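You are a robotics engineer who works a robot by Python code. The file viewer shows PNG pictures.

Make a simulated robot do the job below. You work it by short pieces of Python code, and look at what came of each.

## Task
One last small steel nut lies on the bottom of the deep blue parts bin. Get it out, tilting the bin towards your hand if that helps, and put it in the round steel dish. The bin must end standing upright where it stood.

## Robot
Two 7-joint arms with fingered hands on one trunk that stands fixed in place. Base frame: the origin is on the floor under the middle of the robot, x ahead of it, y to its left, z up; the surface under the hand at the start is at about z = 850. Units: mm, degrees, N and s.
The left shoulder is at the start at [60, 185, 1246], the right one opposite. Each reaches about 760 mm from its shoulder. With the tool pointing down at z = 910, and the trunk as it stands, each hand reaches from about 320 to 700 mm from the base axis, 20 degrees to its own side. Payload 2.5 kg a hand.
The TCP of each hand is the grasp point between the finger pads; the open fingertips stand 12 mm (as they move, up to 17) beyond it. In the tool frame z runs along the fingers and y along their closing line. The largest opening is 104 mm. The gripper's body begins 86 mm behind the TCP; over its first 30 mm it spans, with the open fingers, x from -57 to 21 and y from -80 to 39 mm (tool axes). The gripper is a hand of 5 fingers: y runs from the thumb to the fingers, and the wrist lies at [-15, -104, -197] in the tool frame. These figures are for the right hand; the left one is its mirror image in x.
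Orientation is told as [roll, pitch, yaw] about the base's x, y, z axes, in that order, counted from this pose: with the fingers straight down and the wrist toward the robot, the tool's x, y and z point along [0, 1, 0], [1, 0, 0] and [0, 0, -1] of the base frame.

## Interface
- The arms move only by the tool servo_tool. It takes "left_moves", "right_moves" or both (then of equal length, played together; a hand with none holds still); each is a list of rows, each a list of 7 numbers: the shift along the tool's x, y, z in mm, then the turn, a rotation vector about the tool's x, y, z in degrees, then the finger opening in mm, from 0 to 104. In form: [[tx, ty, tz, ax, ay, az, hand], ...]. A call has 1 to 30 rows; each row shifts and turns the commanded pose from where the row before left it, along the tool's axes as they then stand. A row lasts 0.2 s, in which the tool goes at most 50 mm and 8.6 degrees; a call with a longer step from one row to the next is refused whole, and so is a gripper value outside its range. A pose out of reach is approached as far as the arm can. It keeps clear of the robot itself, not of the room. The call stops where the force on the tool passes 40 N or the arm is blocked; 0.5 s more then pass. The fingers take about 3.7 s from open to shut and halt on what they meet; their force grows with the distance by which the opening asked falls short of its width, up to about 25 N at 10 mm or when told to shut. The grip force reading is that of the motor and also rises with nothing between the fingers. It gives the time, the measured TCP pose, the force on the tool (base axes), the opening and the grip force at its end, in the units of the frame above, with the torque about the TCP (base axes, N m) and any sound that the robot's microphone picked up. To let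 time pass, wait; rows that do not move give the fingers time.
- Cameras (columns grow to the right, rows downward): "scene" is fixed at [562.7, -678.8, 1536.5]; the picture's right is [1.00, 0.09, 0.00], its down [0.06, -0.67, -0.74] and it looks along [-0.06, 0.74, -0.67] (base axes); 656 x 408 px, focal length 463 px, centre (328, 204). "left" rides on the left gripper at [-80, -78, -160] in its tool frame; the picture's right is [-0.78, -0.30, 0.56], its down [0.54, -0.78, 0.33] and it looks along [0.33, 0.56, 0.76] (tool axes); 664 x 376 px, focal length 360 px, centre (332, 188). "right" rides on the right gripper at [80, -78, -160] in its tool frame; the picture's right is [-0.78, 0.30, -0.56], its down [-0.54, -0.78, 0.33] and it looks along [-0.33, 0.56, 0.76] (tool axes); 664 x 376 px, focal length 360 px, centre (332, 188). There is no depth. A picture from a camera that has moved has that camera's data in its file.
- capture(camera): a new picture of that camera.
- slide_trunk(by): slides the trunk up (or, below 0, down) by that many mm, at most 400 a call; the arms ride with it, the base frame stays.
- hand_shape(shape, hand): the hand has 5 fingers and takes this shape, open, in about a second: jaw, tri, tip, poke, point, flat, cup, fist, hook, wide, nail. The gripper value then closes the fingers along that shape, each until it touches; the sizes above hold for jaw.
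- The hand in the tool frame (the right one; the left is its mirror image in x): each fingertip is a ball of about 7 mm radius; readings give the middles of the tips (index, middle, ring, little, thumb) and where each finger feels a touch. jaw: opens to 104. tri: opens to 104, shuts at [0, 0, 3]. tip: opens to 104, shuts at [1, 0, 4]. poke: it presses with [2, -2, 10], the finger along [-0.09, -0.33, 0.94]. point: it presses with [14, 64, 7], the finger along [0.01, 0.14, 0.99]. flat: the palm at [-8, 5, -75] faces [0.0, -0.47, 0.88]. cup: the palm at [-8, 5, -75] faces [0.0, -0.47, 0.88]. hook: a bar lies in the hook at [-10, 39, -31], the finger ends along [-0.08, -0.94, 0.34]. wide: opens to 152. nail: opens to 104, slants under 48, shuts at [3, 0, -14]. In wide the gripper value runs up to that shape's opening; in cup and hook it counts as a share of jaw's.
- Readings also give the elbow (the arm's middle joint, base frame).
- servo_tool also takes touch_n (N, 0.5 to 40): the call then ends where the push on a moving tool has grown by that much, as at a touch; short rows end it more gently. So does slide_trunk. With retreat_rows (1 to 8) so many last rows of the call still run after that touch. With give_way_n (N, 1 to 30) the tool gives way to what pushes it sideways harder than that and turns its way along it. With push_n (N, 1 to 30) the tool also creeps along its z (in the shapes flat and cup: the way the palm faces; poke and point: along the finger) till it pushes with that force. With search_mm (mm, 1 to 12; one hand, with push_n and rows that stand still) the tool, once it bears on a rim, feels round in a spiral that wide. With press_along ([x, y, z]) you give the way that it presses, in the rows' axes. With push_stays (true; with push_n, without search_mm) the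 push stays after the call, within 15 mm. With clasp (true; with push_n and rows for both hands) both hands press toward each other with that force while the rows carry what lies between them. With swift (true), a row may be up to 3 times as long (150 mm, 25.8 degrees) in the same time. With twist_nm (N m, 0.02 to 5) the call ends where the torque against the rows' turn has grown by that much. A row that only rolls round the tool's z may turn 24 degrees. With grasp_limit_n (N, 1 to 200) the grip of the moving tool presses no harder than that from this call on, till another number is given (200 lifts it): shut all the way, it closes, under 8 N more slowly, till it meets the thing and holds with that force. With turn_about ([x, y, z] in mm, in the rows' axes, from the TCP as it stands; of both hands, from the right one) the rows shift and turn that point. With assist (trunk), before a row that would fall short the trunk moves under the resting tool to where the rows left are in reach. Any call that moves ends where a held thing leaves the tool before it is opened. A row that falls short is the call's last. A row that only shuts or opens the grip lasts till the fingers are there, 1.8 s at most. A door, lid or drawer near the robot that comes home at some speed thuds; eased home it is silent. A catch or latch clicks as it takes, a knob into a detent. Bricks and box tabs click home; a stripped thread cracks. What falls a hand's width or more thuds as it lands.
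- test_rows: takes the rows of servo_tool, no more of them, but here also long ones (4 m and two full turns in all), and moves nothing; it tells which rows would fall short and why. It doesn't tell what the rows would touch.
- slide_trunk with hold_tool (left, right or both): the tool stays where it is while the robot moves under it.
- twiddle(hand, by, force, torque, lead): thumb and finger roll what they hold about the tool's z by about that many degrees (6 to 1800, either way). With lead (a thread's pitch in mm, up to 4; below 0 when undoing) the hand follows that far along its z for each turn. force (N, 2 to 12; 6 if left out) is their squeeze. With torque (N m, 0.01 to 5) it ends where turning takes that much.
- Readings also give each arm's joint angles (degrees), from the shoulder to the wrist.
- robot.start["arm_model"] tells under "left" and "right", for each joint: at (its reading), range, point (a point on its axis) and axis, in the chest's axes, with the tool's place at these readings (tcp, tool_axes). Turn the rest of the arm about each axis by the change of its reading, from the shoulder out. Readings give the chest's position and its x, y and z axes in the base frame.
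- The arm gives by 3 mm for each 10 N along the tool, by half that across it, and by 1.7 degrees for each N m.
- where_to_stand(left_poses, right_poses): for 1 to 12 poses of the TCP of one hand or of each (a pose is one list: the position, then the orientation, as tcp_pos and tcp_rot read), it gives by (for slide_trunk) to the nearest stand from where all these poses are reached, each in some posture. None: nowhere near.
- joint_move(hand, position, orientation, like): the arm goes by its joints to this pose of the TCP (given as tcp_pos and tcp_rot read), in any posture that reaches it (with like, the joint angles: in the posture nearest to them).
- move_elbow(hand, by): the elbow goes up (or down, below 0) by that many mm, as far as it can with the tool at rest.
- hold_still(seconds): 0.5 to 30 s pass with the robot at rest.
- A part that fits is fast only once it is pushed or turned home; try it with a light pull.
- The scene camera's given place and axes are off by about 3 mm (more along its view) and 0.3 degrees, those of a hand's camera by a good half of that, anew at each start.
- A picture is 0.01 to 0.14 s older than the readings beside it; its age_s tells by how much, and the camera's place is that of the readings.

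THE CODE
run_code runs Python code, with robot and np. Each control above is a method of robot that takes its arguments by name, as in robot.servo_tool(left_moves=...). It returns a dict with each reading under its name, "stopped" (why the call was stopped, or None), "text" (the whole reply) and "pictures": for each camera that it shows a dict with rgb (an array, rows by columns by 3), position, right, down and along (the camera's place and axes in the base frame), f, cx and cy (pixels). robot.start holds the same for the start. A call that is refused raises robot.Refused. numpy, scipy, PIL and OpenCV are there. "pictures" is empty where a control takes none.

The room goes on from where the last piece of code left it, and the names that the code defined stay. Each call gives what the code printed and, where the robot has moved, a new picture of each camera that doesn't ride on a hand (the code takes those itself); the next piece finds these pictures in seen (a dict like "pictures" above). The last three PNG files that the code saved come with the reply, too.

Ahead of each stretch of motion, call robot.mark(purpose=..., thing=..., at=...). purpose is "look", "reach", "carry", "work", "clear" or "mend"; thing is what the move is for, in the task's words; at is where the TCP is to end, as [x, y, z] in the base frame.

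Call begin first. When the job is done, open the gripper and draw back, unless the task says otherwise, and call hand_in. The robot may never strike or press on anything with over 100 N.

Request:
begin()

```text
The code runs in /workdir/runs/start0.
time: 0.0
left_tcp_pos: [525.3, 76.6, 1198.1]
left_tcp_rot: [0.1, 0.2, 0.1]
left_wrist_force: [0.8, -0.9, 1.0]
left_wrist_torque: [-0.01, 0.02, -0.03]
left_width: 103.3
left_finger_force: 0.1
left_shape: jaw
left_fingertips: [[-5.4, 58.0, 3.2], [10.6, 58.7, 4.3], [28.0, 60.4, 0.1], [43.5, 56.7, -18.6], [0.2, -59.1, 1.6]]
left_joint angles: [77.9, 14.2, -37.2, 90.4, 36.7, -114.6, 40.4]
left_elbow: [321.0, 241.3, 1205.9]
right_tcp_pos: [427.6, -306.5, 1201.2]
right_tcp_rot: [0.0, 0.0, 0.0]
right_wrist_force: [-0.6, 0.1, -0.7]
right_wrist_torque: [0.02, -0.01, 0.01]
right_width: 104.1
right_finger_force: 0.0
right_shape: jaw
right_fingertips: [[6.1, 58.2, 2.9], [-10.6, 59.1, 4.1], [-28.3, 57.9, 0.2], [-43.5, 56.8, -18.8], [0.0, -59.0, 2.2]]
right_joint angles: [65.8, 66.8, -23.8, 111.0, -106.8, 103.4, -150.6]
right_elbow: [171.1, -431.1, 1216.4]
trunk travel left (down, up): [-641.0, 299.0]
chest position: [0.2, 0.0, 1245.3]
chest axes: [[1.0, 0.0, 0.0], [0.0, 1.0, 0.0], [0.0, 0.0, 1.0]]
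at 0 s; pictures: scene
```

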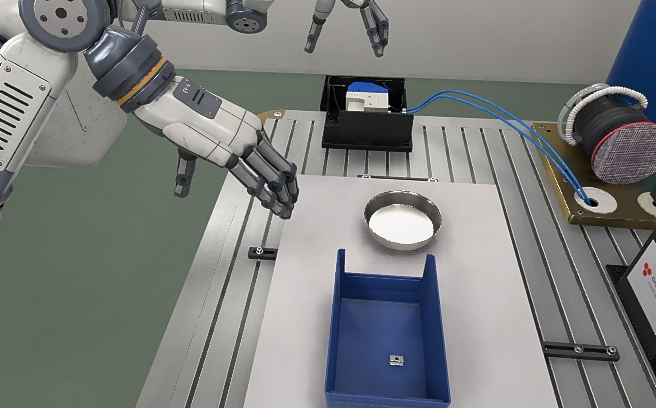

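```python
from PIL import Image
import json
print(robot.start.keys())
print(robot.start['arm_model'])
P={}
for c in ['scene','left','right']:
    r=robot.capture(camera=c)
    p=r['pictures'][c]; P[c]=p
    print(c,{k:v for k,v in p.items() if k!='rgb'})
    im=Image.fromarray(p['rgb']); im.resize((im.width*2,im.height*2),Image.LANCZOS).save(c+'0.png')
```

```text
dict_keys(['stopped', 'text', 'time', 'left_tcp_pos', 'left_tcp_rot', 'left_wrist_force', 'left_wrist_torque', 'left_width', 'left_finger_force', 'left_shape', 'left_fingertips', 'left_joint angles', 'left_elbow', 'right_tcp_pos', 'right_tcp_rot', 'right_wrist_force', 'right_wrist_torque', 'right_width', 'right_finger_force', 'right_shape', 'right_fingertips', 'right_joint angles', 'right_elbow', 'trunk travel left (down, up)', 'chest position', 'chest axes', 'pictures', 'arm_model'])
{'left': {'at': [77.9, 14.22, -37.23, 90.44, 36.75, -114.56, 40.36], 'range': [[-66.0, 170.0], [-23.0, 147.0], [-147.0, 147.0], [2.0, 144.0], [-164.0, 164.0], [-115.0, 115.0], [-172.0, 172.0]], 'point': [[60.0, 126.2, 0.0], [60.0, 185.0, 0.0], [136.8, 204.9, -16.5], [322.2, 239.6, -39.9], [366.5, 195.4, 18.5], [420.4, 91.4, 150.9], [453.5, 91.4, 106.9]], 'axis': [[0.0, -1.0, 0.0], [0.2095, 0.0, 0.9778], [-0.9478, -0.2456, 0.2031], [0.0644, -0.7718, -0.6326], [-0.3048, 0.5884, -0.7489], [-0.5169, -0.7627, -0.3888], [-0.6009, -0.0002, 0.7993]], 'slides': [False, False, False, False, False, False, False], 'tcp': [524.6, 76.4, -46.5], 'tool_axes': [[-0.0009, 1.0, -0.0004], [1.0, 0.0009, -0.0011], [-0.0011, -0.0004, -1.0]]}, 'right': {'at': [65.78, 66.79, -23.76, 110.97, -106.78, 103.42, -150.64], 'range': [[-66.0, 170.0], [-23.0, 147.0], [-147.0, 147.0], [2.0, 144.0], [-164.0, 164.0], [-115.0, 115.0], [-172.0, 172.0]], 'point': [[60.0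, -126.2, 0.0], [60.0, -185.0, 0.0], [89.1, -259.5, -13.1], [171.3, -430.0, -30.0], [227.8, -406.3, 29.7], [322.8, -322.0, 152.7], [355.9, -322.0, 108.8]], 'axis': [[0.0, -1.0, 0.0], [-0.4102, 0.0, -0.912], [0.3594, -0.9191, -0.1617], [-0.6019, -0.3607, 0.7124], [0.5373, 0.4771, 0.6955], [-0.3919, 0.8714, -0.2951], [0.6017, 0.0002, -0.7987]], 'slides': [False, False, False, False, False, False, False], 'tcp': [427.2, -306.9, -44.6], 'tool_axes': [[-0.0003, 1.0, 0.0], [1.0, 0.0003, -0.0001], [-0.0001, 0.0, -1.0]]}}
scene {'position': array([ 562.7, -678.8, 1536.5]), 'right': array([0.9963, 0.086 , 0.    ]), 'down': array([ 0.0578, -0.6697, -0.7404]), 'along': array([-0.0637,  0.7377, -0.6721]), 'f': 463.2, 'cx': 328.0, 'cy': 204.0, 'age_s': 0.04}
left {'position': array([ 447.1,   -2.8, 1359.3]), 'right': array([-0.2965, -0.7758, -0.5569]), 'down': array([-0.778 ,  0.5344, -0.3303]), 'along': array([ 0.5539,  0.3353, -0.7621]), 'f': 360.3, 'cx': 332.0, 'cy': 188.0, 'age_s': 0.016}
right {'position': array([ 349.9, -226.3, 1361.1]), 'right': array([ 0.2942, -0.7772,  0.5563]), 'down': array([-0.7777, -0.533 , -0.3333]), 'along': array([ 0.5556, -0.3346, -0.7612]), 'f': 360.3, 'cx': 332.0, 'cy': 188.0, 'age_s': 0.041}
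at 0 s; pictures: scene0.png, left0.png, right0.png
```

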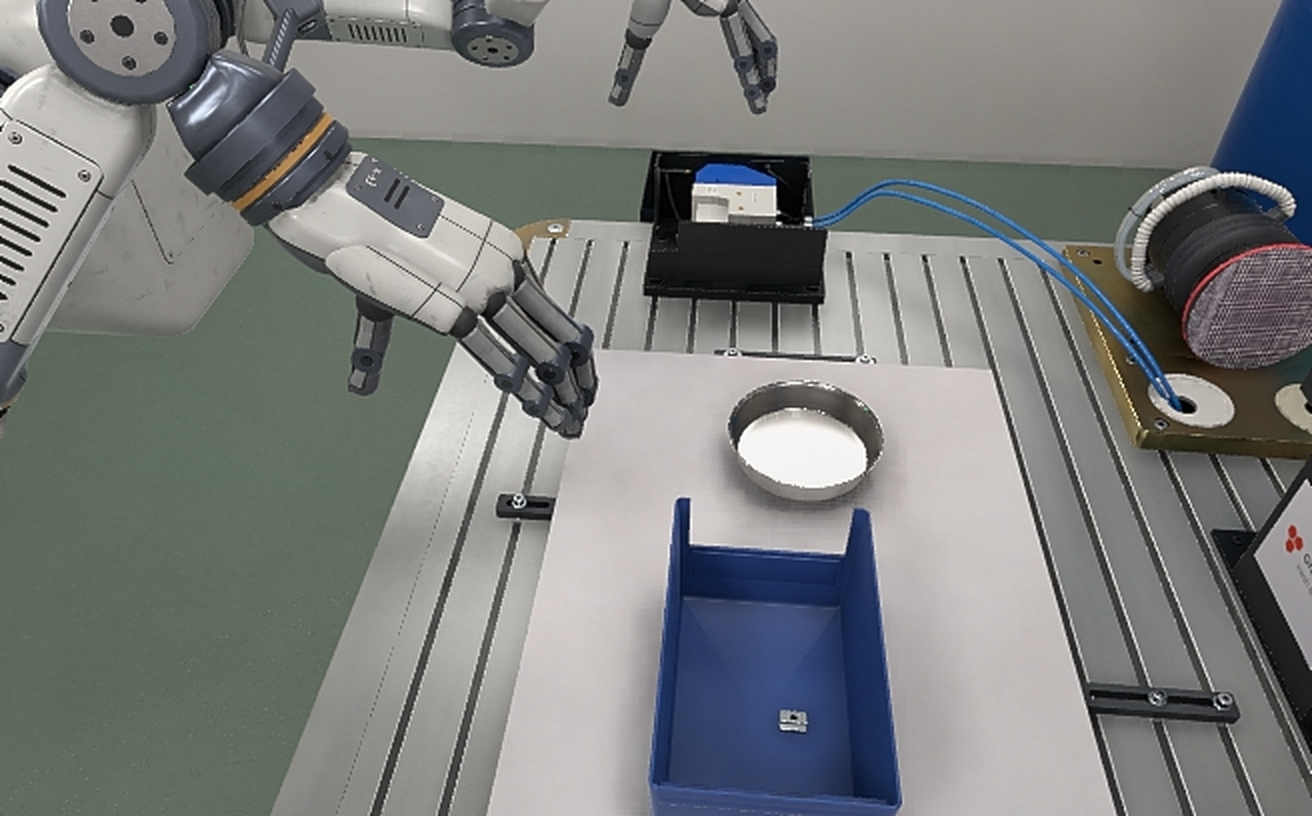

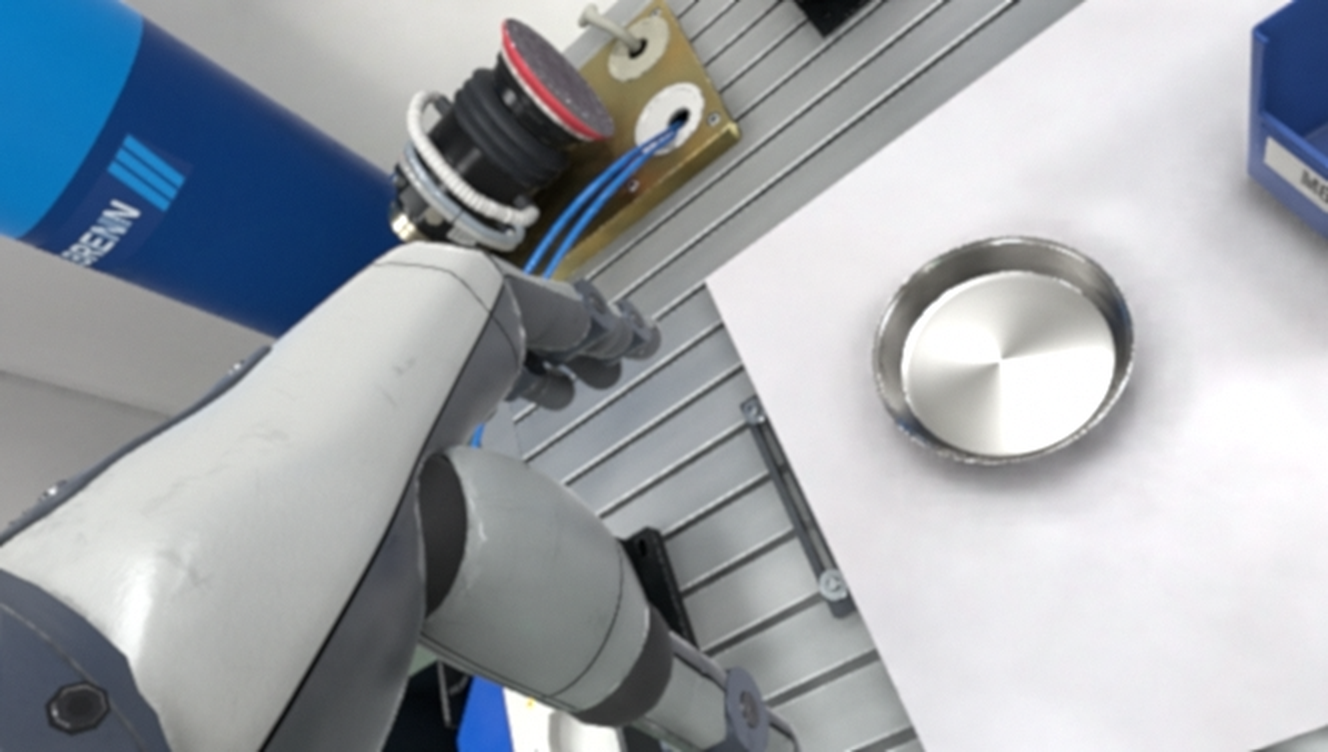

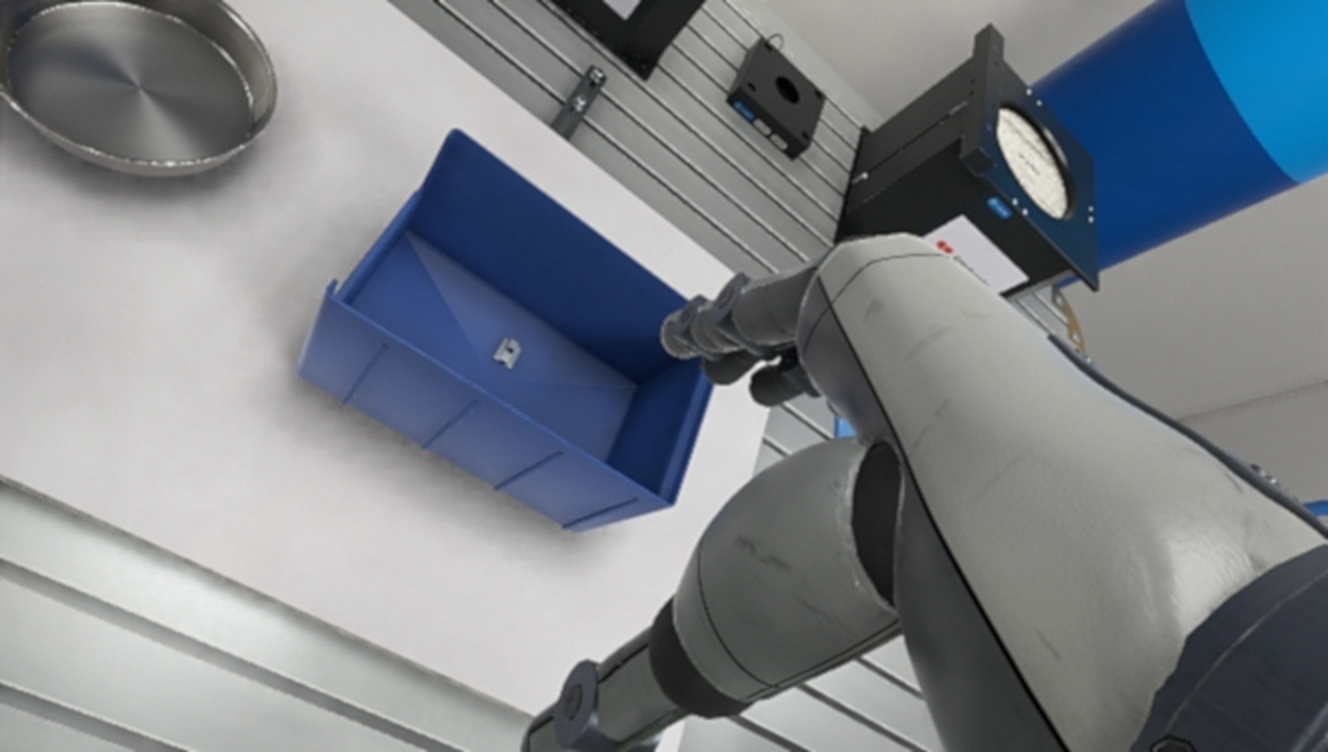

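```python
from PIL import ImageDraw
def zoom(p,box,s,name,grid=10,pts=None):
    im=Image.fromarray(p['rgb']).crop(box); im=im.resize((im.width*s,im.height*s),Image.BICUBIC)
    d=ImageDraw.Draw(im)
    if grid:
        for x in range((box[0]//grid+1)*grid,box[2],grid):
            d.line([( (x-box[0])*s,0),((x-box[0])*s,8)],fill='red'); d.text(((x-box[0])*s+1,8),str(x),fill='red')
        for y in range((box[1]//grid+1)*grid,box[3],grid):
            d.line([(0,(y-box[1])*s),(8,(y-box[1])*s)],fill='red'); d.text((9,(y-box[1])*s-4),str(y),fill='red')
    if pts is not None:
        for (u,v) in pts:
            x=(u-box[0])*s;y=(v-box[1])*s
            d.ellipse([x-2,y-2,x+2,y+2],outline='yellow')
    im.save(name)
def ray(p,u,v):
    d=p['along']+p['right']*(u-p['cx'])/p['f']+p['down']*(v-p['cy'])/p['f']
    return np.array(p['position'],float),d/np.linalg.norm(d)
def onz(p,u,v,z):
    o,d=ray(p,u,v); return o+d*(z-o[2])/d[2]
def proj(p,X):
    q=np.array(X,float)-p['position']; w=q@p['along']
    return np.array([p['cx']+p['f']*(q@p['right'])/w,p['cy']+p['f']*(q@p['down'])/w]).T
def tri(obs):
    A=np.zeros((3,3));b=np.zeros(3)
    for p,u,v in obs:
        o,d=ray(p,u,v);M=np.eye(3)-np.outer(d,d);A+=M;b+=M@o
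    X=np.linalg.solve(A,b)
    return X,[np.round(proj(p,X)-[u,v],1) for p,u,v in obs]
zoom(P['scene'],(310,235,470,408),6,'a.png')
zoom(P['right'],(140,50,380,280),5,'b.png')
zoom(P['left'],(420,0,664,250),4,'c.png')
```

```text
at 0 s; pictures: a.png, b.png, c.png
```

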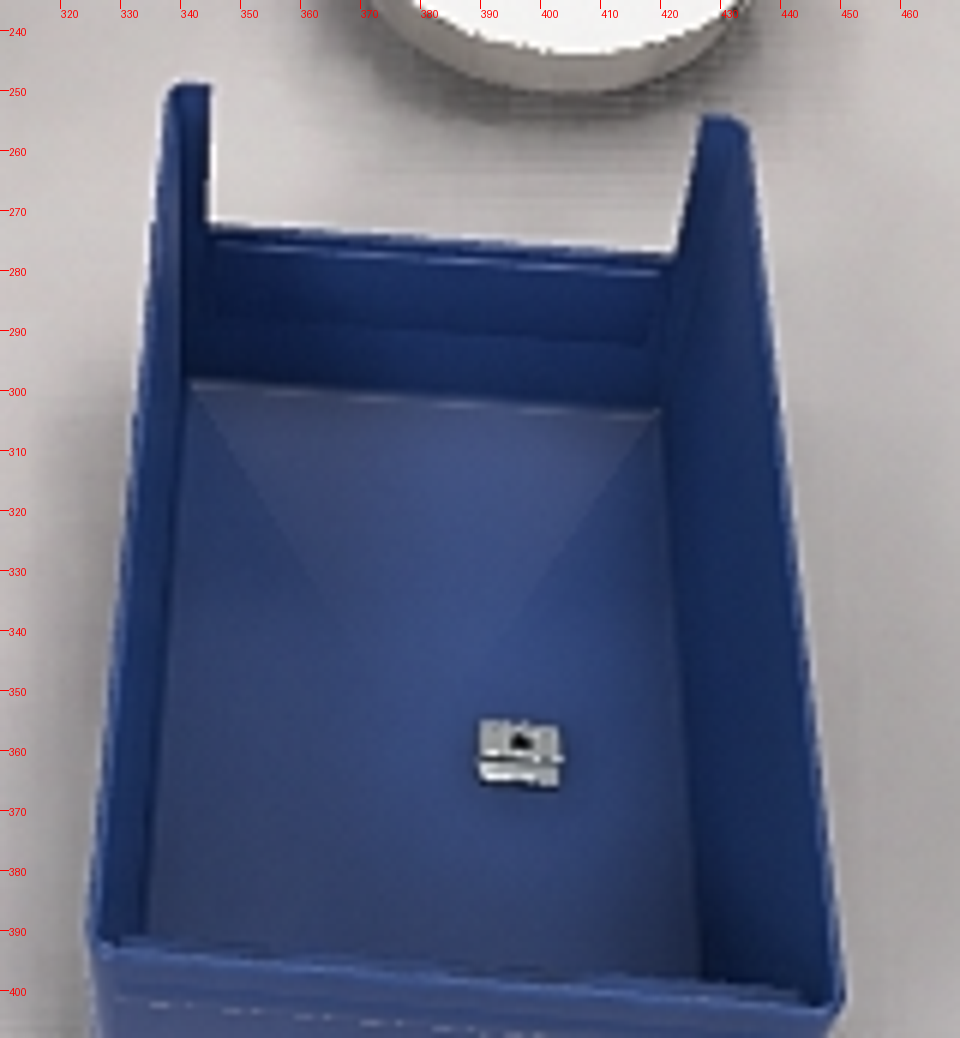

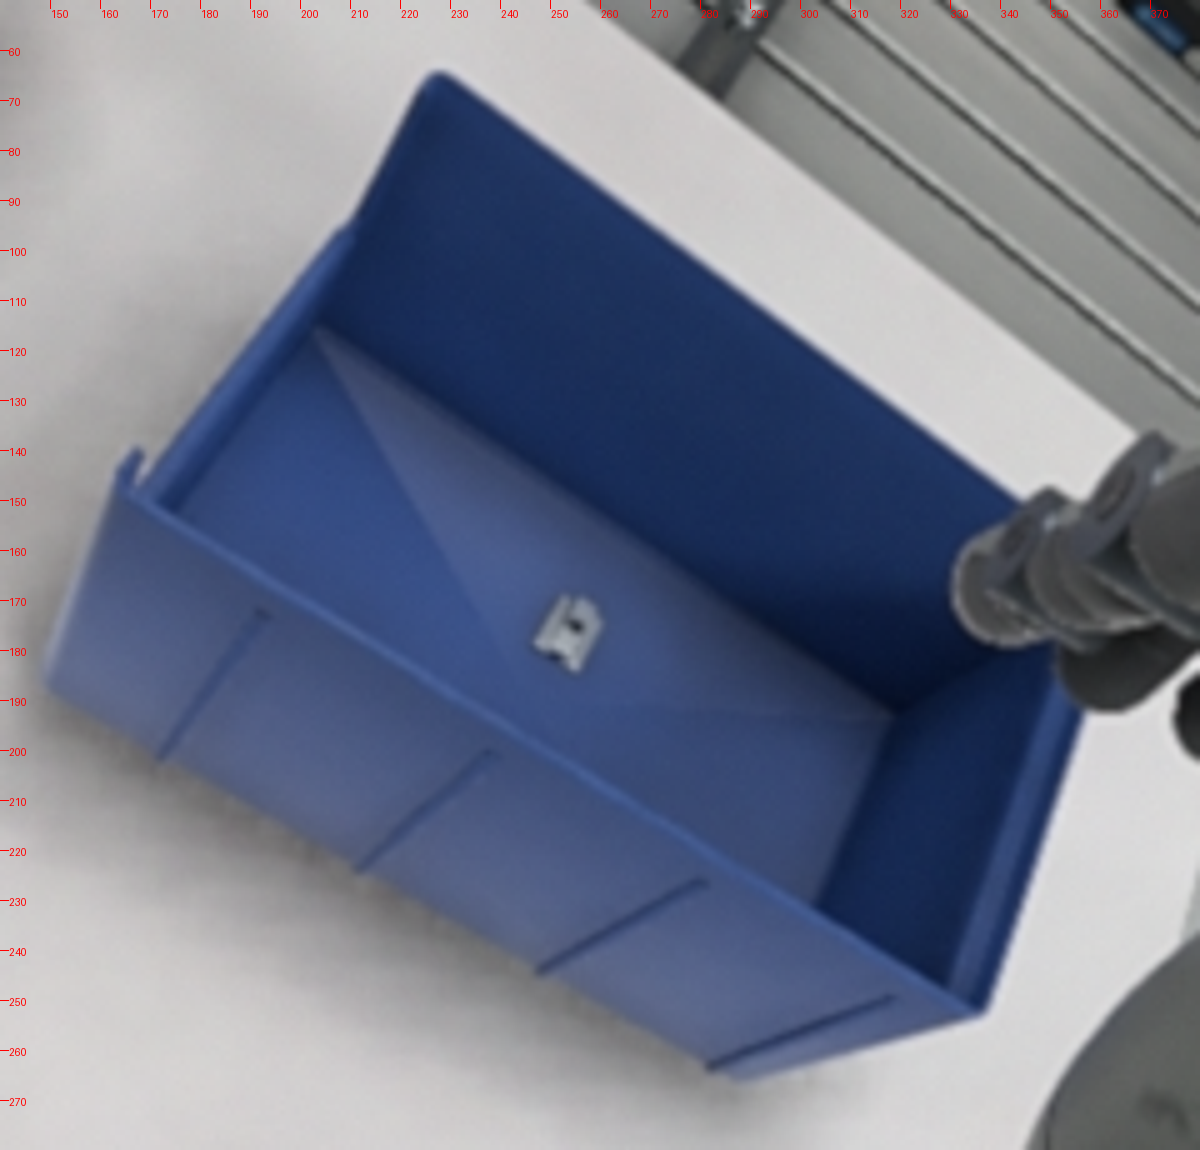

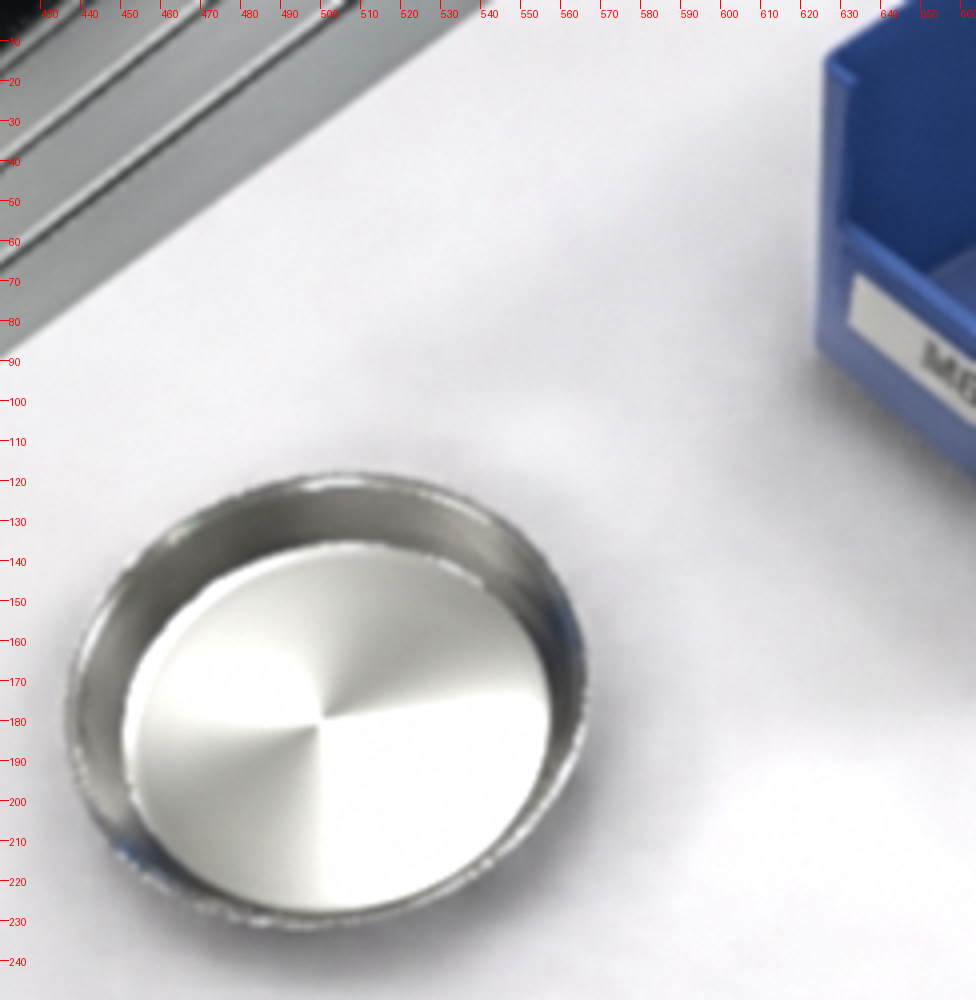

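```python
S,R,L=P['scene'],P['right'],P['left']
np.set_printoptions(precision=1,suppress=True)
print('nut hole',tri([(S,396.8,358.4),(R,255.2,175)]))
print('floor far(+x) front corner',tri([(S,420,303.5),(R,203,115.5)]))
print('top +x front',tri([(S,433.5,255),(R,227.5,64.5),(L,626.5,15.5)]))
print('top -x front',tri([(S,339,249.5),(R,163.5,146)]))
print('top -x back',tri([(S,325.5,392.5),(R,337,252.5)]))
print('low wall top +x',tri([(S,422.5,277.5),(R,209,95),(L,631,58)]))
print('dish centre',tri([(L,500.3,179.5),(R,67.5,44)]))
for z in [850,853]:
  print(z,onz(R,149,187,z),onz(R,288,266,z),onz(R,319,192.5,z),onz(R,203,115.5,z),onz(S,341.5,298.5,z),onz(S,420,303.5,z),onz(L,624,87,z))
zoom(S,(380,345,412,377),28,'a.png',grid=2)
zoom(R,(238,160,270,192),28,'b.png',grid=2)
zoom(S,(355,180,450,260),10,'c.png',grid=5)
```

```text
nut hole (array([ 634.9, -307.5,  888. ]), [array([-0.5,  0.4]), array([ 0. , -0.7])])
floor far(+x) front corner (array([ 677.3, -198.2,  881.1]), [array([-0.6,  0.5]), array([ 0. , -0.9])])
top +x front (array([ 682. , -192.3,  997.9]), [array([-1.1,  0.9]), array([-0.3, -1. ]), array([-0.9, -1. ])])
top -x front (array([ 537.7, -192.6,  998.9]), [array([-0.2,  0.1]), array([ 0. , -0.3])])
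top -x back (array([ 537.3, -422.4,  999.1]), [array([-0.2,  0.1]), array([ 0. , -0.2])])
low wall top +x (array([ 671.5, -192.2,  940.8]), [array([-2. ,  1.3]), array([ 0.4, -1.8]), array([-1.6, -0.5])])
dish centre (array([648.3, -21. , 886.9]), [array([0.1, 0.6]), array([ 0.6, -0.3])])
850 [ 550.  -196.1  850. ] [ 549.1 -427.7  850. ] [ 698.2 -430.1  850. ] [ 697.1 -197.2  850. ] [ 543.6 -175.4  850. ] [ 683.8 -174.2  850. ] [ 688.7 -204.2  850. ]
853 [ 548.9 -196.3  853. ] [ 548.  -426.5  853. ] [ 696.2 -428.9  853. ] [ 695.  -197.3  853. ] [ 543.7 -177.6  853. ] [ 683.3 -176.4  853. ] [ 687.3 -203.   853. ]
at 0 s; pictures: a.png, b.png, c.png
```

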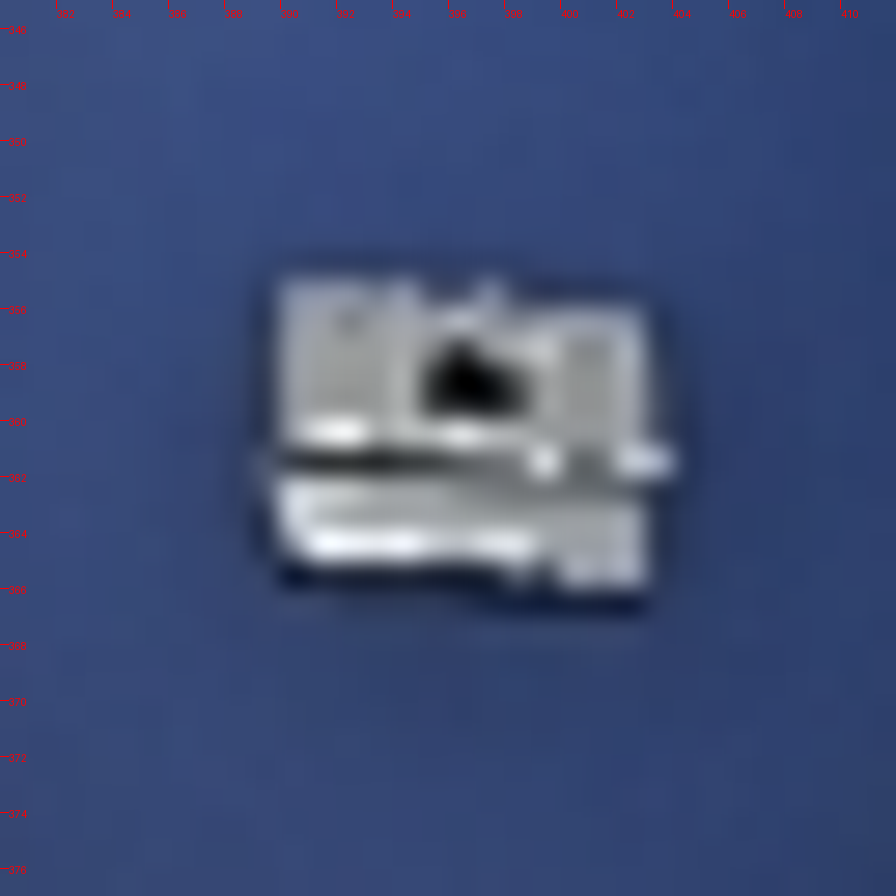

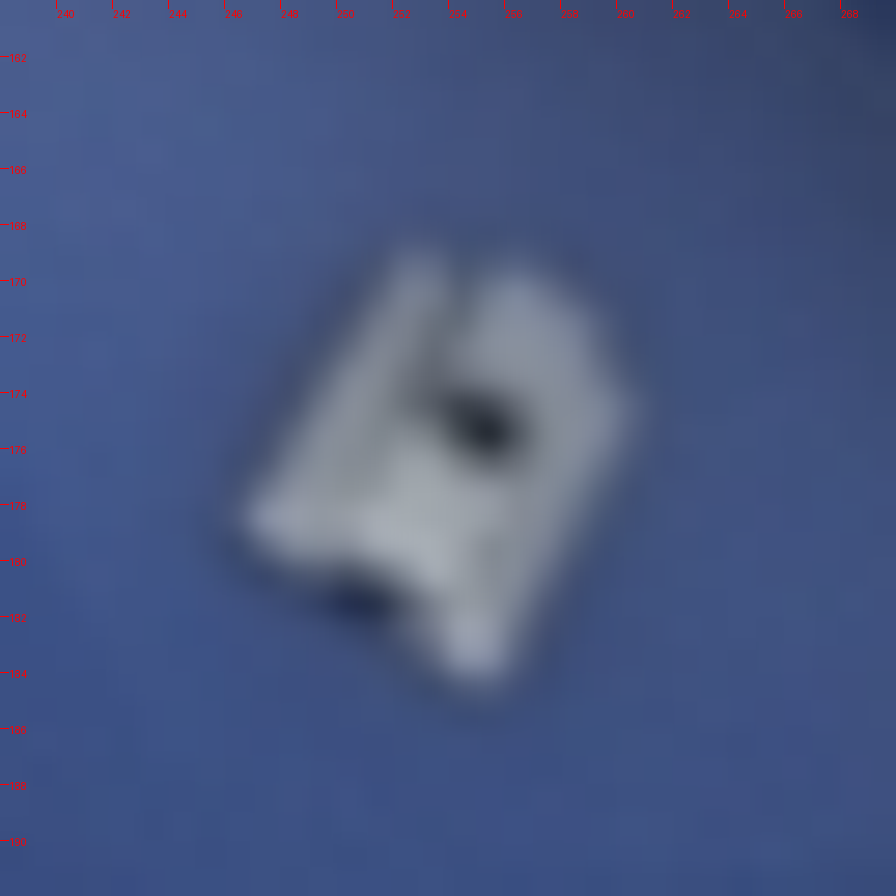

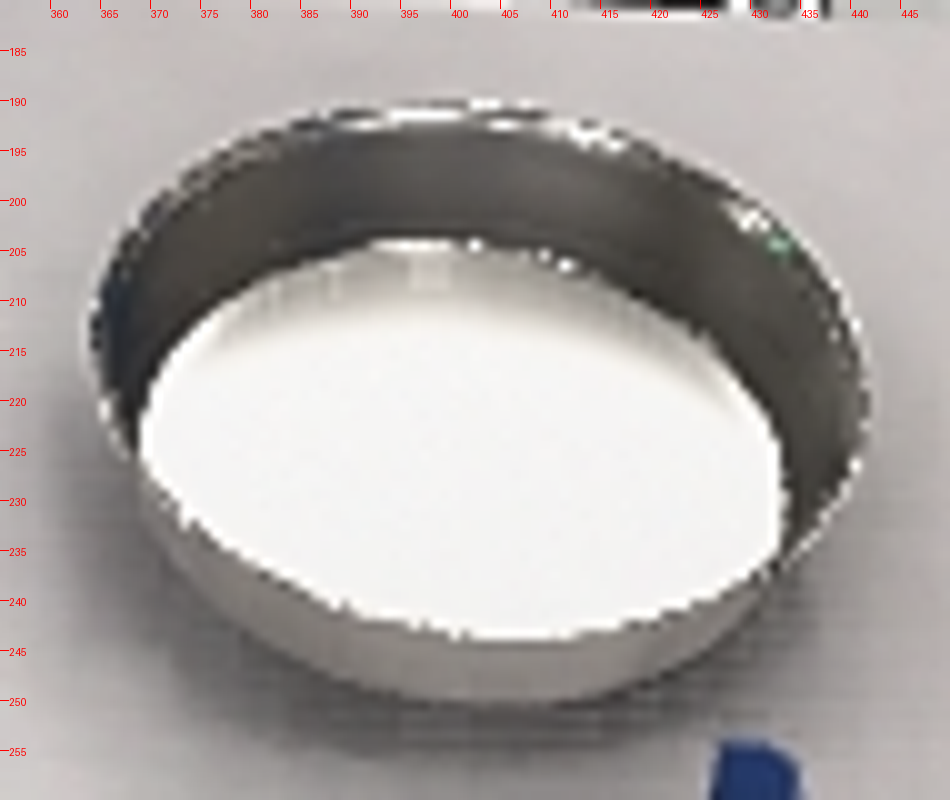

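```python
from scipy.spatial.transform import Rotation as Rot, Slerp
R0=np.array([[0,1,0],[1,0,0],[0,0,-1.]]).T
def Rm(rpy): return Rot.from_euler('xyz',rpy,degrees=True).as_matrix()@R0
def rows_from(poses,p0,Ra):
    rows=[];p=np.array(p0,float);Rc=Ra
    for (q,Rq,g) in poses:
        rows.append([*map(float,Rc.T@(np.array(q)-p)),*map(float,Rot.from_matrix(Rc.T@Rq).as_rotvec(degrees=True)),float(g)])
        p=np.array(q,float);Rc=Rq
    return rows
for z in [884,888]:
    print(z,'scene',[onz(S,u,v,z) for u,v in [(390,355),(403,356),(403,366),(390,365)]])
    print(z,'right',[onz(R,u,v,z) for u,v in [(252.7,168.7),(246.5,178.7),(255.5,184.5),(260.7,174.5),(256,169.5)]])
st=robot.start
p0=np.array(st['right_tcp_pos']);Ra=Rm(st['right_tcp_rot'])
for yaw in [-90,-75]:
    ps=[([634,-307,1050],Rm([0,0,yaw]),30),([634,-307,872],Rm([0,0,yaw]),30),([634,-307,1030],Rm([0,0,yaw]),30),([648,-21,1000],Rm([0,0,yaw]),30),([648,-21,880],Rm([0,0,yaw]),30)]
    print(robot.test_rows(right_moves=rows_from(ps,p0,Ra))['text'])
print(robot.where_to_stand(right_poses=[[634,-307,872,0,0,-90],[634,-307,1050,0,0,-90],[648,-21,880,0,0,-45]])['text'])
```

```text
884 scene [array([ 625.9, -299.6,  884. ]), array([ 645.8, -299.5,  884. ]), array([ 645.3, -316.2,  884. ]), array([ 625.7, -316.2,  884. ])]
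884 right [array([ 643.3, -300.7,  884. ]), array([ 622.7, -299.9,  884. ]), array([ 622.6, -315.8,  884. ]), array([ 642.4, -315.6,  884. ]), array([ 645.4, -305.7,  884. ])]
888 scene [array([ 625.5, -301.9,  888. ]), array([ 645.3, -301.9,  888. ]), array([ 644.8, -318.4,  888. ]), array([ 625.3, -318.5,  888. ])]
888 right [array([ 640.9, -300.1,  888. ]), array([ 620.4, -299.3,  888. ]), array([ 620.3, -315.1,  888. ]), array([ 640. , -314.9,  888. ]), array([ 642.9, -305. ,  888. ])]
right hand would fall short: row 1, 2, 3, 4, 5 (row 1: the arm is stretched; short by 19.0 mm and 6.0 degrees; no clear posture reaches the last pose from here; with assist the robot looks for a place from which the rows are in reach)
right fingertips at the last pose, as now bent (base frame): [[654.0, -79.0, 877.0], [637.0, -80.0, 876.0], [620.0, -80.0, 880.0], [605.0, -78.0, 899.0], [647.0, 38.0, 878.0]]
right hand would fall short: row 2, 3, 4, 5 (row 2: the arm is stretched; short by 145.0 mm and 0.0 degrees; no clear posture reaches the last pose from here; with assist the robot looks for a place from which the rows are in reach)
right fingertips at the last pose, as now bent (base frame): [[668.0, -76.0, 877.0], [652.0, -81.0, 876.0], [636.0, -86.0, 880.0], [621.0, -88.0, 899.0], [632.0, 36.0, 878.0]]
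by: None
at 0 s; pictures: scene
```

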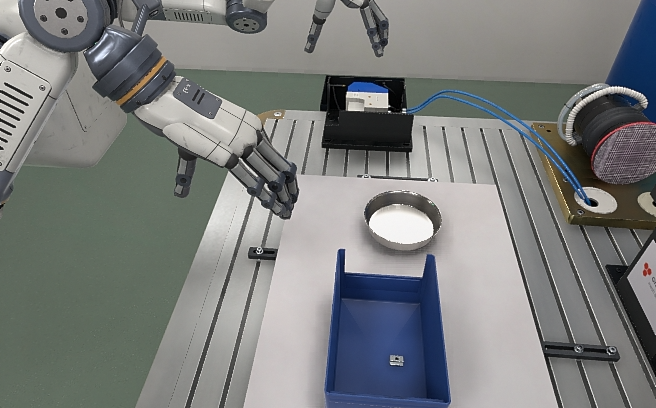

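```python
from scipy.optimize import least_squares
AM=robot.start['arm_model']
def fk(q,hand='right',cz=1245.3):
    m=AM[hand];Rt=np.eye(3);t=np.zeros(3);pts=[]
    for i in range(7):
        a=np.array(m['axis'][i]);a=a/np.linalg.norm(a);p=np.array(m['point'][i])
        pts.append(Rt@p+t+[0,0,cz])
        Ri=Rot.from_rotvec(a*np.radians(q[i]-m['at'][i])).as_matrix()
        t=Rt@(p-Ri@p)+t;Rt=Rt@Ri
    return Rt@np.array(m['tcp'])+t+[0,0,cz],Rt@np.array(m['tool_axes']).T,pts
def ik(p,Rq,q0,cz,hand='right'):
    rg=np.array(AM[hand]['range'])
    def f(q):
        a,b,_=fk(q,hand,cz)
        return np.r_[a-p,3*Rot.from_matrix(b.T@Rq).as_rotvec(degrees=True),0.01*(q-q0)]
    s=least_squares(f,np.clip(q0,rg[:,0]+.1,rg[:,1]-.1),bounds=(rg[:,0],rg[:,1]))
    return s.x,np.linalg.norm(s.fun[:6])
q0=np.array(AM['right']['at'])
for e in [2,10,20,30,40,50]:
    q=q0.copy();q[3]=e;_,_,pts=fk(q);print(e,np.linalg.norm(pts[5]-pts[1]))
def Ror(yaw,lean): return Rm([0,0,yaw])@Rot.from_euler('y',lean,degrees=True).as_matrix()
nut=np.array([634,-307.5,874])
for yaw,lean in [(0,0),(-45,0),(-60,0),(-60,5),(-70,5),(-70,8),(-80,10),(-90,12),(-90,15)]:
    Rq=Ror(yaw,lean);w=nut+Rq@[-15,-104,-197]
    out=[]
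    for cz in [1195,1145,1095]:
        q,e=ik(nut,Rq,q0,cz);out.append((round(np.linalg.norm(w-[60,-185,cz])),round(e,1)))
    print(yaw,lean,w,out,q)
# dish rim fit
def fitcirc(obs):
    def f(x):
        r=[]
        for p,u,v in obs:
            X=onz(p,u,v,x[2]); r.append(np.hypot(X[0]-x[0],X[1]-x[1])-x[3])
        return r
    s=least_squares(f,[648,-21,910,75]);return s.x,s.fun
print(fitcirc([(S,363.7,213),(S,400,190),(S,442,219),(S,405,244.3),(S,380,235.5),(S,428,199),(L,436,177),(L,505,118),(L,567,168),(L,495,232),(L,450,214),(L,548,131),(R,138,45),(R,80,83)]))
```

```text
2 530.6314206206238
10 531.4851895450546
20 528.9131440375
30 522.3172072289772
40 511.7476343799528
50 497.2849625700643
0 0 [ 530.  -322.5 1071. ] [(505, np.float64(0.0)), (495, np.float64(0.0)), (490, np.float64(0.0))] [  69.2   37.8  -48.9   54.3 -125.    65.  -172. ]
-45 0 [ 549.9 -244.6 1071. ] [(509, np.float64(0.0)), (499, np.float64(0.0)), (494, np.float64(0.0))] [  71.7   27.8  -52.1   52.2 -153.    82.5 -120.5]
-60 0 [ 569.  -224.9 1071. ] [(525, np.float64(0.0)), (516, np.float64(0.0)), (511, np.float64(0.0))] [  76.3   21.3  -56.1   40.7 -155.6   86.6 -108.1]
-60 5 [ 554.2 -233.5 1068.9] [(512, np.float64(0.0)), (502, np.float64(0.0)), (497, np.float64(0.0))] [  72.2   25.7  -52.4   50.2 -156.4   86.7 -104.7]
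-70 5 [ 568.3 -220.8 1068.9] [(525, np.float64(0.0)), (515, np.float64(0.0)), (510, np.float64(0.0))] [  75.7   21.   -55.3   41.5 -157.4   89.   -96.7]
-70 8 [ 558.7 -224.2 1067. ] [(516, np.float64(0.0)), (506, np.float64(0.0)), (501, np.float64(0.0))] [  72.9   23.7  -53.    47.8 -158.4   89.4  -94.4]
-80 10 [ 567.7 -213.6 1065.4] [(525, np.float64(0.0)), (515, np.float64(0.0)), (509, np.float64(0.0))] [  75.    20.3  -54.8   42.  -159.6   91.5  -85.1]
-90 12 [ 578.4 -203.5 1063.6] [(535, np.float64(2.2)), (525, np.float64(0.0)), (520, np.float64(0.0))] [  77.9   15.8  -57.3   33.1 -159.6   92.3  -76.2]
-90 15 [ 568.5 -203.5 1060.4] [(526, np.float64(0.0)), (516, np.float64(0.0)), (510, np.float64(0.0))] [  74.5   18.9  -54.8   41.5 -161.9   93.8  -73.3]
(array([649.3, -19.8, 917.5,  74.8]), array([-1.1,  1. ,  1.8,  1.2, -3.5,  0.6, -2.2, -1.8,  0.3,  1.3, -0.6,
       -0.5,  0.7,  2.7]))
at 0 s; pictures: none, as the robot has not moved
```

```python
robot.mark(purpose='reach',thing='small steel nut',at=[634,-307,876])
r=robot.hand_shape(shape='nail',hand='right');print(r['text'])
r=robot.slide_trunk(by=-90);print(r['text'])
P1={}
for c in ['scene','right']:
    p=robot.capture(camera=c)['pictures'][c];P1[c]=p
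    im=Image.fromarray(p['rgb']); im.resize((im.width*2,im.height*2),Image.LANCZOS).save(c+'1.png')
```

```text
time: 0.9
left_tcp_pos: [525.2, 76.6, 1198.2]
left_tcp_rot: [0.1, 0.2, 0.1]
left_wrist_force: [0.0, -0.8, -0.1]
left_wrist_torque: [0.0, 0.0, -0.02]
left_width: 103.3
left_finger_force: 0.0
left_shape: jaw
left_fingertips: [[-5.4, 58.0, 3.2], [10.6, 58.7, 4.3], [28.0, 60.4, 0.1], [43.5, 56.7, -18.6], [0.2, -59.1, 1.6]]
left_joint angles: [77.9, 14.2, -37.2, 90.4, 36.7, -114.6, 40.4]
left_elbow: [321.0, 241.3, 1205.9]
right_tcp_pos: [427.5, -306.6, 1201.2]
right_tcp_rot: [0.0, 0.0, 0.0]
right_wrist_force: [-0.1, -0.7, -0.4]
right_wrist_torque: [0.01, -0.01, 0.02]
right_width: 103.6
right_finger_force: 0.0
right_shape: nail
right_fingertips: [[1.2, 58.3, 2.9], [-9.3, -4.5, -42.1], [-25.1, -8.8, -50.6], [-36.1, -9.5, -54.2], [0.0, -59.0, 2.2]]
right_joint angles: [65.8, 66.8, -23.8, 111.0, -106.8, 103.4, -150.6]
right_elbow: [171.1, -431.1, 1216.4]
trunk travel left (down, up): [-641.0, 299.0]
chest position: [0.2, 0.0, 1245.3]
chest axes: [[1.0, 0.0, 0.0], [0.0, 1.0, 0.0], [0.0, 0.0, 1.0]]
time: 2.6
left_tcp_pos: [523.6, 75.9, 1110.9]
left_tcp_rot: [0.1, 0.2, 0.0]
left_wrist_force: [1.0, -0.1, 0.1]
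left_wrist_torque: [-0.02, -0.01, 0.02]
left_width: 103.3
left_finger_force: 0.1
left_shape: jaw
left_fingertips: [[-5.4, 58.0, 3.2], [10.6, 58.7, 4.3], [28.0, 60.4, 0.1], [43.5, 56.7, -18.6], [0.2, -59.1, 1.6]]
left_joint angles: [78.0, 14.1, -37.0, 90.3, 36.7, -114.7, 40.2]
left_elbow: [320.9, 238.9, 1114.0]
right_tcp_pos: [426.9, -306.8, 1111.7]
right_tcp_rot: [0.0, 0.0, 0.0]
right_wrist_force: [-0.4, 0.3, 0.4]
right_wrist_torque: [0.01, 0.02, -0.01]
right_width: 104.1
right_finger_force: 0.1
right_shape: nail
right_fingertips: [[0.9, 58.4, 2.0], [-8.2, -3.3, -46.8], [-25.0, -7.1, -55.8], [-35.5, -8.9, -60.7], [-0.1, -59.2, 2.4]]
right_joint angles: [66.1, 66.7, -24.0, 110.9, -106.8, 103.5, -150.6]
right_elbow: [172.7, -429.8, 1125.9]
trunk travel left (down, up): [-551.0, 389.0]
chest position: [-0.3, -0.9, 1156.3]
chest axes: [[1.0, 0.0, 0.0001], [0.0, 1.0, -0.0001], [-0.0001, 0.0001, 1.0]]
at 3 s; pictures: scene, scene1.png, right1.png
```

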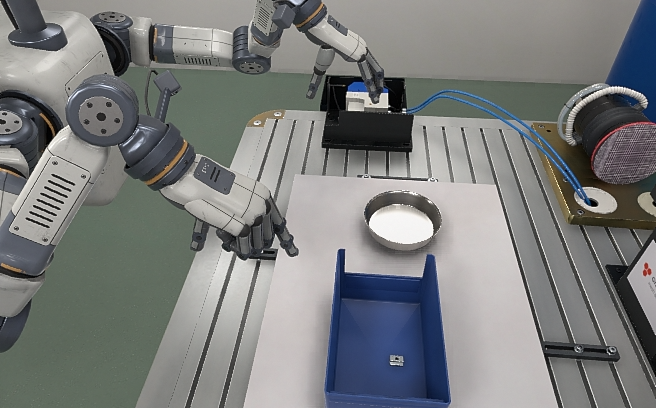

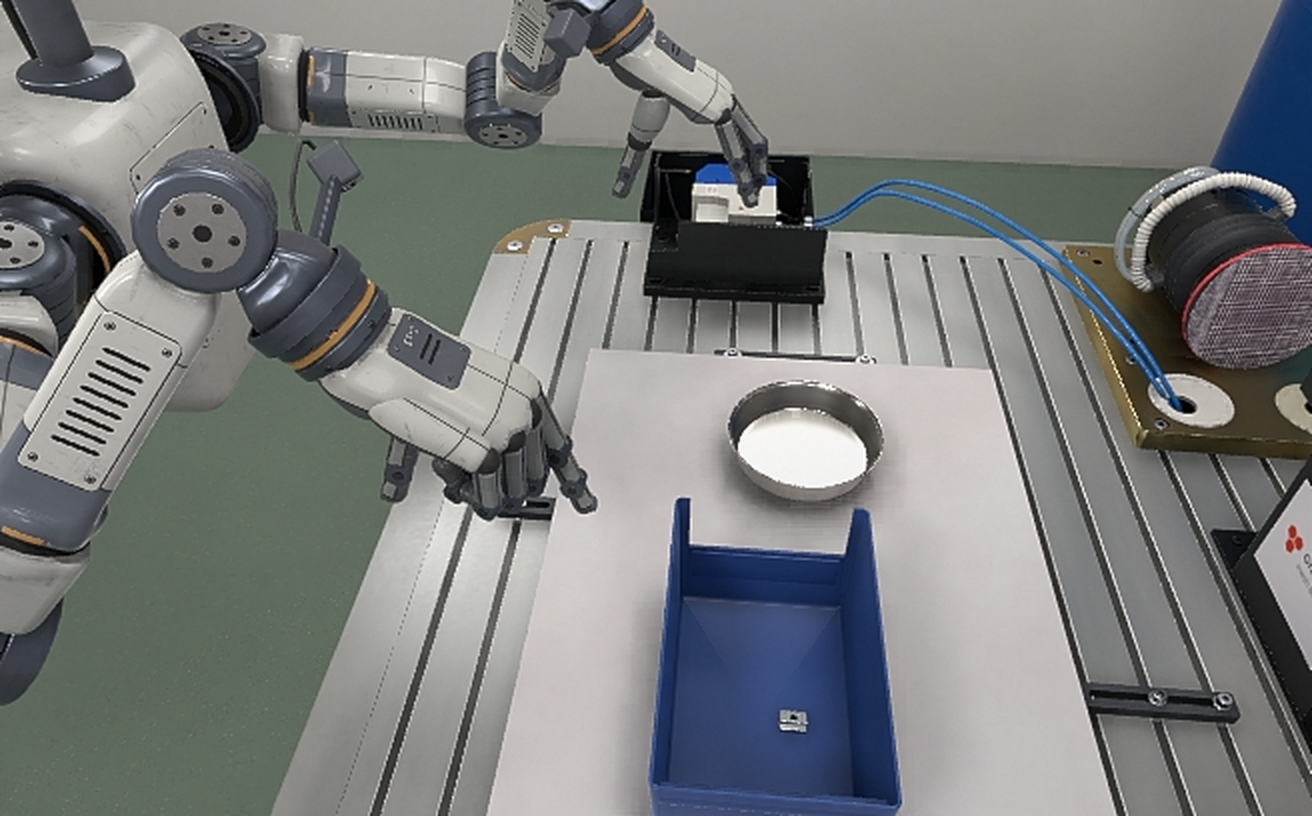

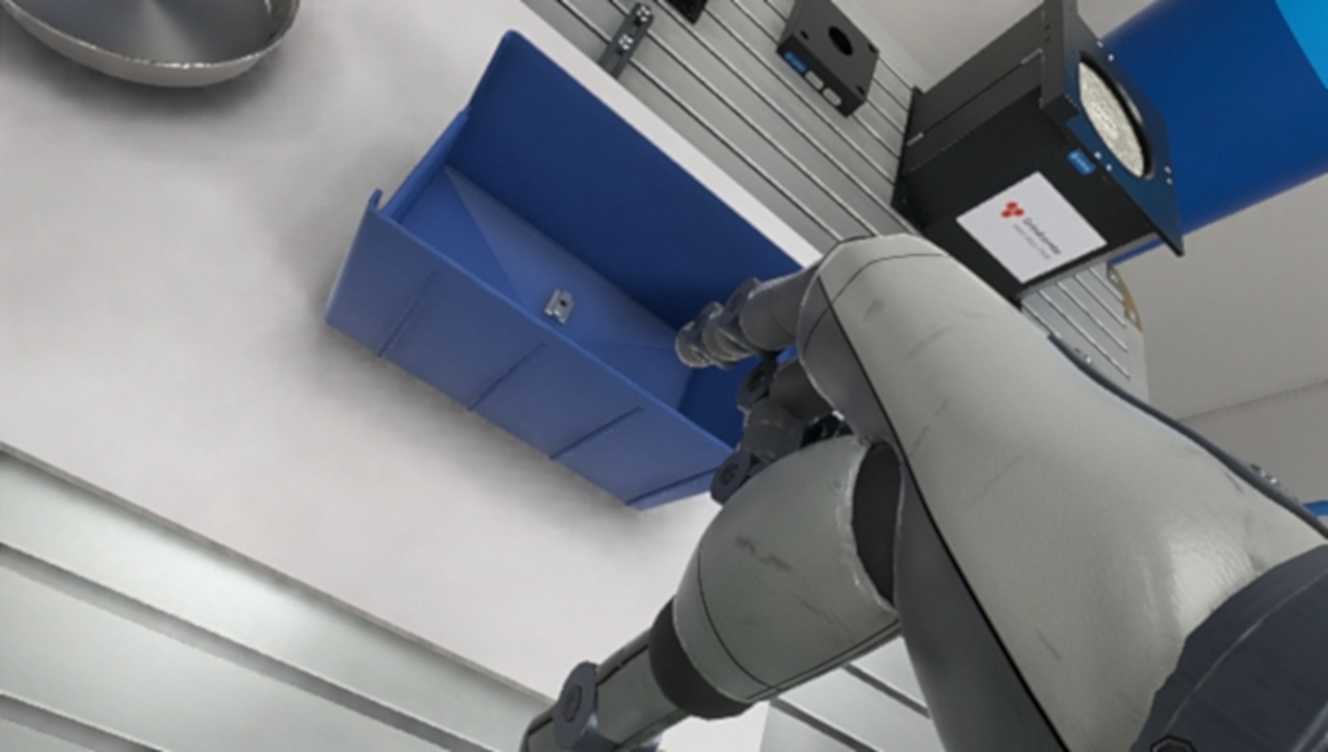

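```python
ax=np.array([0,.6,.8]);e1=np.array([1.,0,0]);e2=np.cross(ax,e1);W=np.array([-15,-104,-197.])
HP=[W+ax*s+42*(np.cos(a)*e1+np.sin(a)*e2) for s in (20,50,80) for a in np.linspace(0,2*np.pi,24)]
HP+= [np.array(x,float) for x in [(-58,-55,-115),(-58,-55,-90),(-58,25,-75),(-58,25,-30),(24,42,-85),(20,50,-45),(24,-68,-90),(24,-68,-115),(15,-60,-40)]]
HP=np.array(HP)
cur=r
p0=np.array(cur['right_tcp_pos']);Ra=Rm(cur['right_tcp_rot'])
print(tri([(S,396.8,358.4),(R,255.2,175),(P1['right'],281.3,152.3)]))
for yaw,lean in [(-60,0),(-60,4),(-65,4),(-70,5),(-70,8),(-75,8),(-80,10),(-85,12)]:
    Rq=Ror(yaw,lean);tcp=np.array([633.5,-307.5,888])-Rq@[2,0,-14]
    X=tcp+HP@Rq.T;m=X[:,2]<1005
    print(yaw,lean,'x',X[m,0].min().round(),X[m,0].max().round(),'y',X[m,1].min().round(),X[m,1].max().round(),'cam',tcp+Rq@[80,-78,-160])
    ps=[(tcp+[0,0,160],Rq,28),(tcp+[0,0,60],Rq,28),(tcp,Rq,28),(tcp+[4,0,-4],Rq,28)]
    print('   ',robot.test_rows(right_moves=rows_from(ps,p0,Ra))['text'].split('\n')[0])
```

```text
(array([ 634.4, -307.6,  886.6]), [array([-1. ,  0.9]), array([-0.4, -0.1]), array([ 0.4, -1.5])])
-60 0 x 551.0 674.0 y -359.0 -232.0 cam [ 662. -201. 1034.]
    every row is in reach
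-60 4 x 544.0 672.0 y -361.0 -228.0 cam [ 653.1 -206.1 1039.1]
    every row is in reach
-65 4 x 547.0 669.0 y -357.0 -222.0 cam [ 661.8 -208.2 1039.1]
    every row is in reach
-70 5 x 548.0 665.0 y -353.0 -217.0 cam [ 667.9 -212.  1040.2]
    every row is in reach
-70 8 x 543.0 663.0 y -354.0 -216.0 cam [ 660.3 -214.7 1043.4]
    every row is in reach
-75 8 x 546.0 659.0 y -352.0 -211.0 cam [ 668.3 -217.4 1043.4]
    every row is in reach
-80 10 x 546.0 654.0 y -355.0 -207.0 cam [ 670.6 -221.7 1045.3]
    every row is in reach
-85 12 x 547.0 649.0 y -356.0 -204.0 cam [ 672.5 -225.8 1047. ]
    every row is in reach
at 3 s; pictures: scene
```

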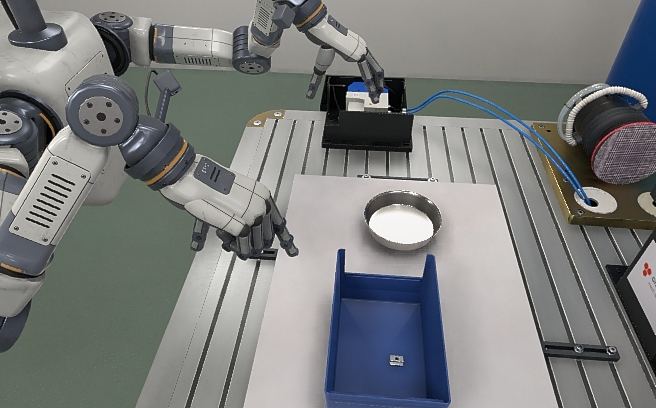

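```python
def sm(t): t=np.clip(t,0,1);return t*t*(3-2*t)
def bez(C,t):
    C=[np.array(c,float) for c in C]
    while len(C)>1: C=[a+(b-a)*t for a,b in zip(C,C[1:])]
    return C[0]
def show(r,h='right'):
    print('stopped',r['stopped']);print('\n'.join(l for l in r['text'].split('\n') if not l.startswith('left' if h=='right' else 'right')))
def snap(tag,cams=('scene','right')):
    D={}
    for c in cams:
        p=robot.capture(camera=c)['pictures'][c];D[c]=p
        im=Image.fromarray(p['rgb']); im.resize((im.width*2,im.height*2),Image.LANCZOS).save(c+tag+'.png')
    return D
Rg=Ror(-78,8)
tg=np.array([633.5,-307.5,888])-Rg@[2,0,-14]
h1=np.array([tg[0],tg[1],965])
N=18;sl=Slerp([0,1],Rot.from_matrix([Ra,Rg]))
ps=[]
for i in range(1,N+1):
    t=i/N
    ps.append((bez([p0,[540,-307,1112],[h1[0],h1[1],1120],[h1[0],h1[1],1060],h1],sm(t)),sl(sm(t/0.85)).as_matrix(),max(28,104-76*i/14)))
rows=rows_from(ps,p0,Ra)
print(np.round([[np.linalg.norm(x[:3]),np.linalg.norm(x[3:6])] for x in rows],1).max(0))
tt=robot.test_rows(right_moves=rows_from(ps+[(tg+[3,0,-4],Rg,28)],p0,Ra))['text'];print(tt)
if tt.startswith('every row'):
    r=robot.servo_tool(right_moves=rows);show(r)
    P2=snap('2')
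```

```text
[25.6  7.7]
every row is in reach
right fingertips at the last pose, as now bent (base frame): [[650.0, -364.0, 868.0], [621.0, -307.0, 915.0], [604.0, -307.0, 921.0], [592.0, -308.0, 925.0], [625.0, -249.0, 868.0]]
stopped None
time: 6.6
right_tcp_pos: [633.1, -307.9, 963.4]
right_tcp_rot: [7.8, -0.1, -78.1]
right_wrist_force: [-1.1, -1.1, 0.0]
right_wrist_torque: [0.01, 0.01, 0.0]
right_width: 27.8
right_finger_force: 0.1
right_shape: nail
right_fingertips: [[2.1, 22.2, -13.4], [-8.2, -3.3, -46.8], [-25.0, -7.1, -55.8], [-35.5, -8.3, -62.2], [2.3, -22.0, -14.8]]
right_joint angles: [84.5, 21.7, -72.5, 39.4, -142.7, 90.9, -85.4]
right_elbow: [315.3, -265.7, 1136.1]
right joints allow a turn about the tool's z of: [10.0, -80.0]
trunk travel left (down, up): [-551.0, 389.0]
chest position: [-0.5, -0.2, 1154.3]
chest axes: [[1.0, 0.0, 0.0], [0.0, 1.0, -0.0001], [0.0, 0.0001, 1.0]]
at 7 s; pictures: scene, scene2.png, right2.png
```

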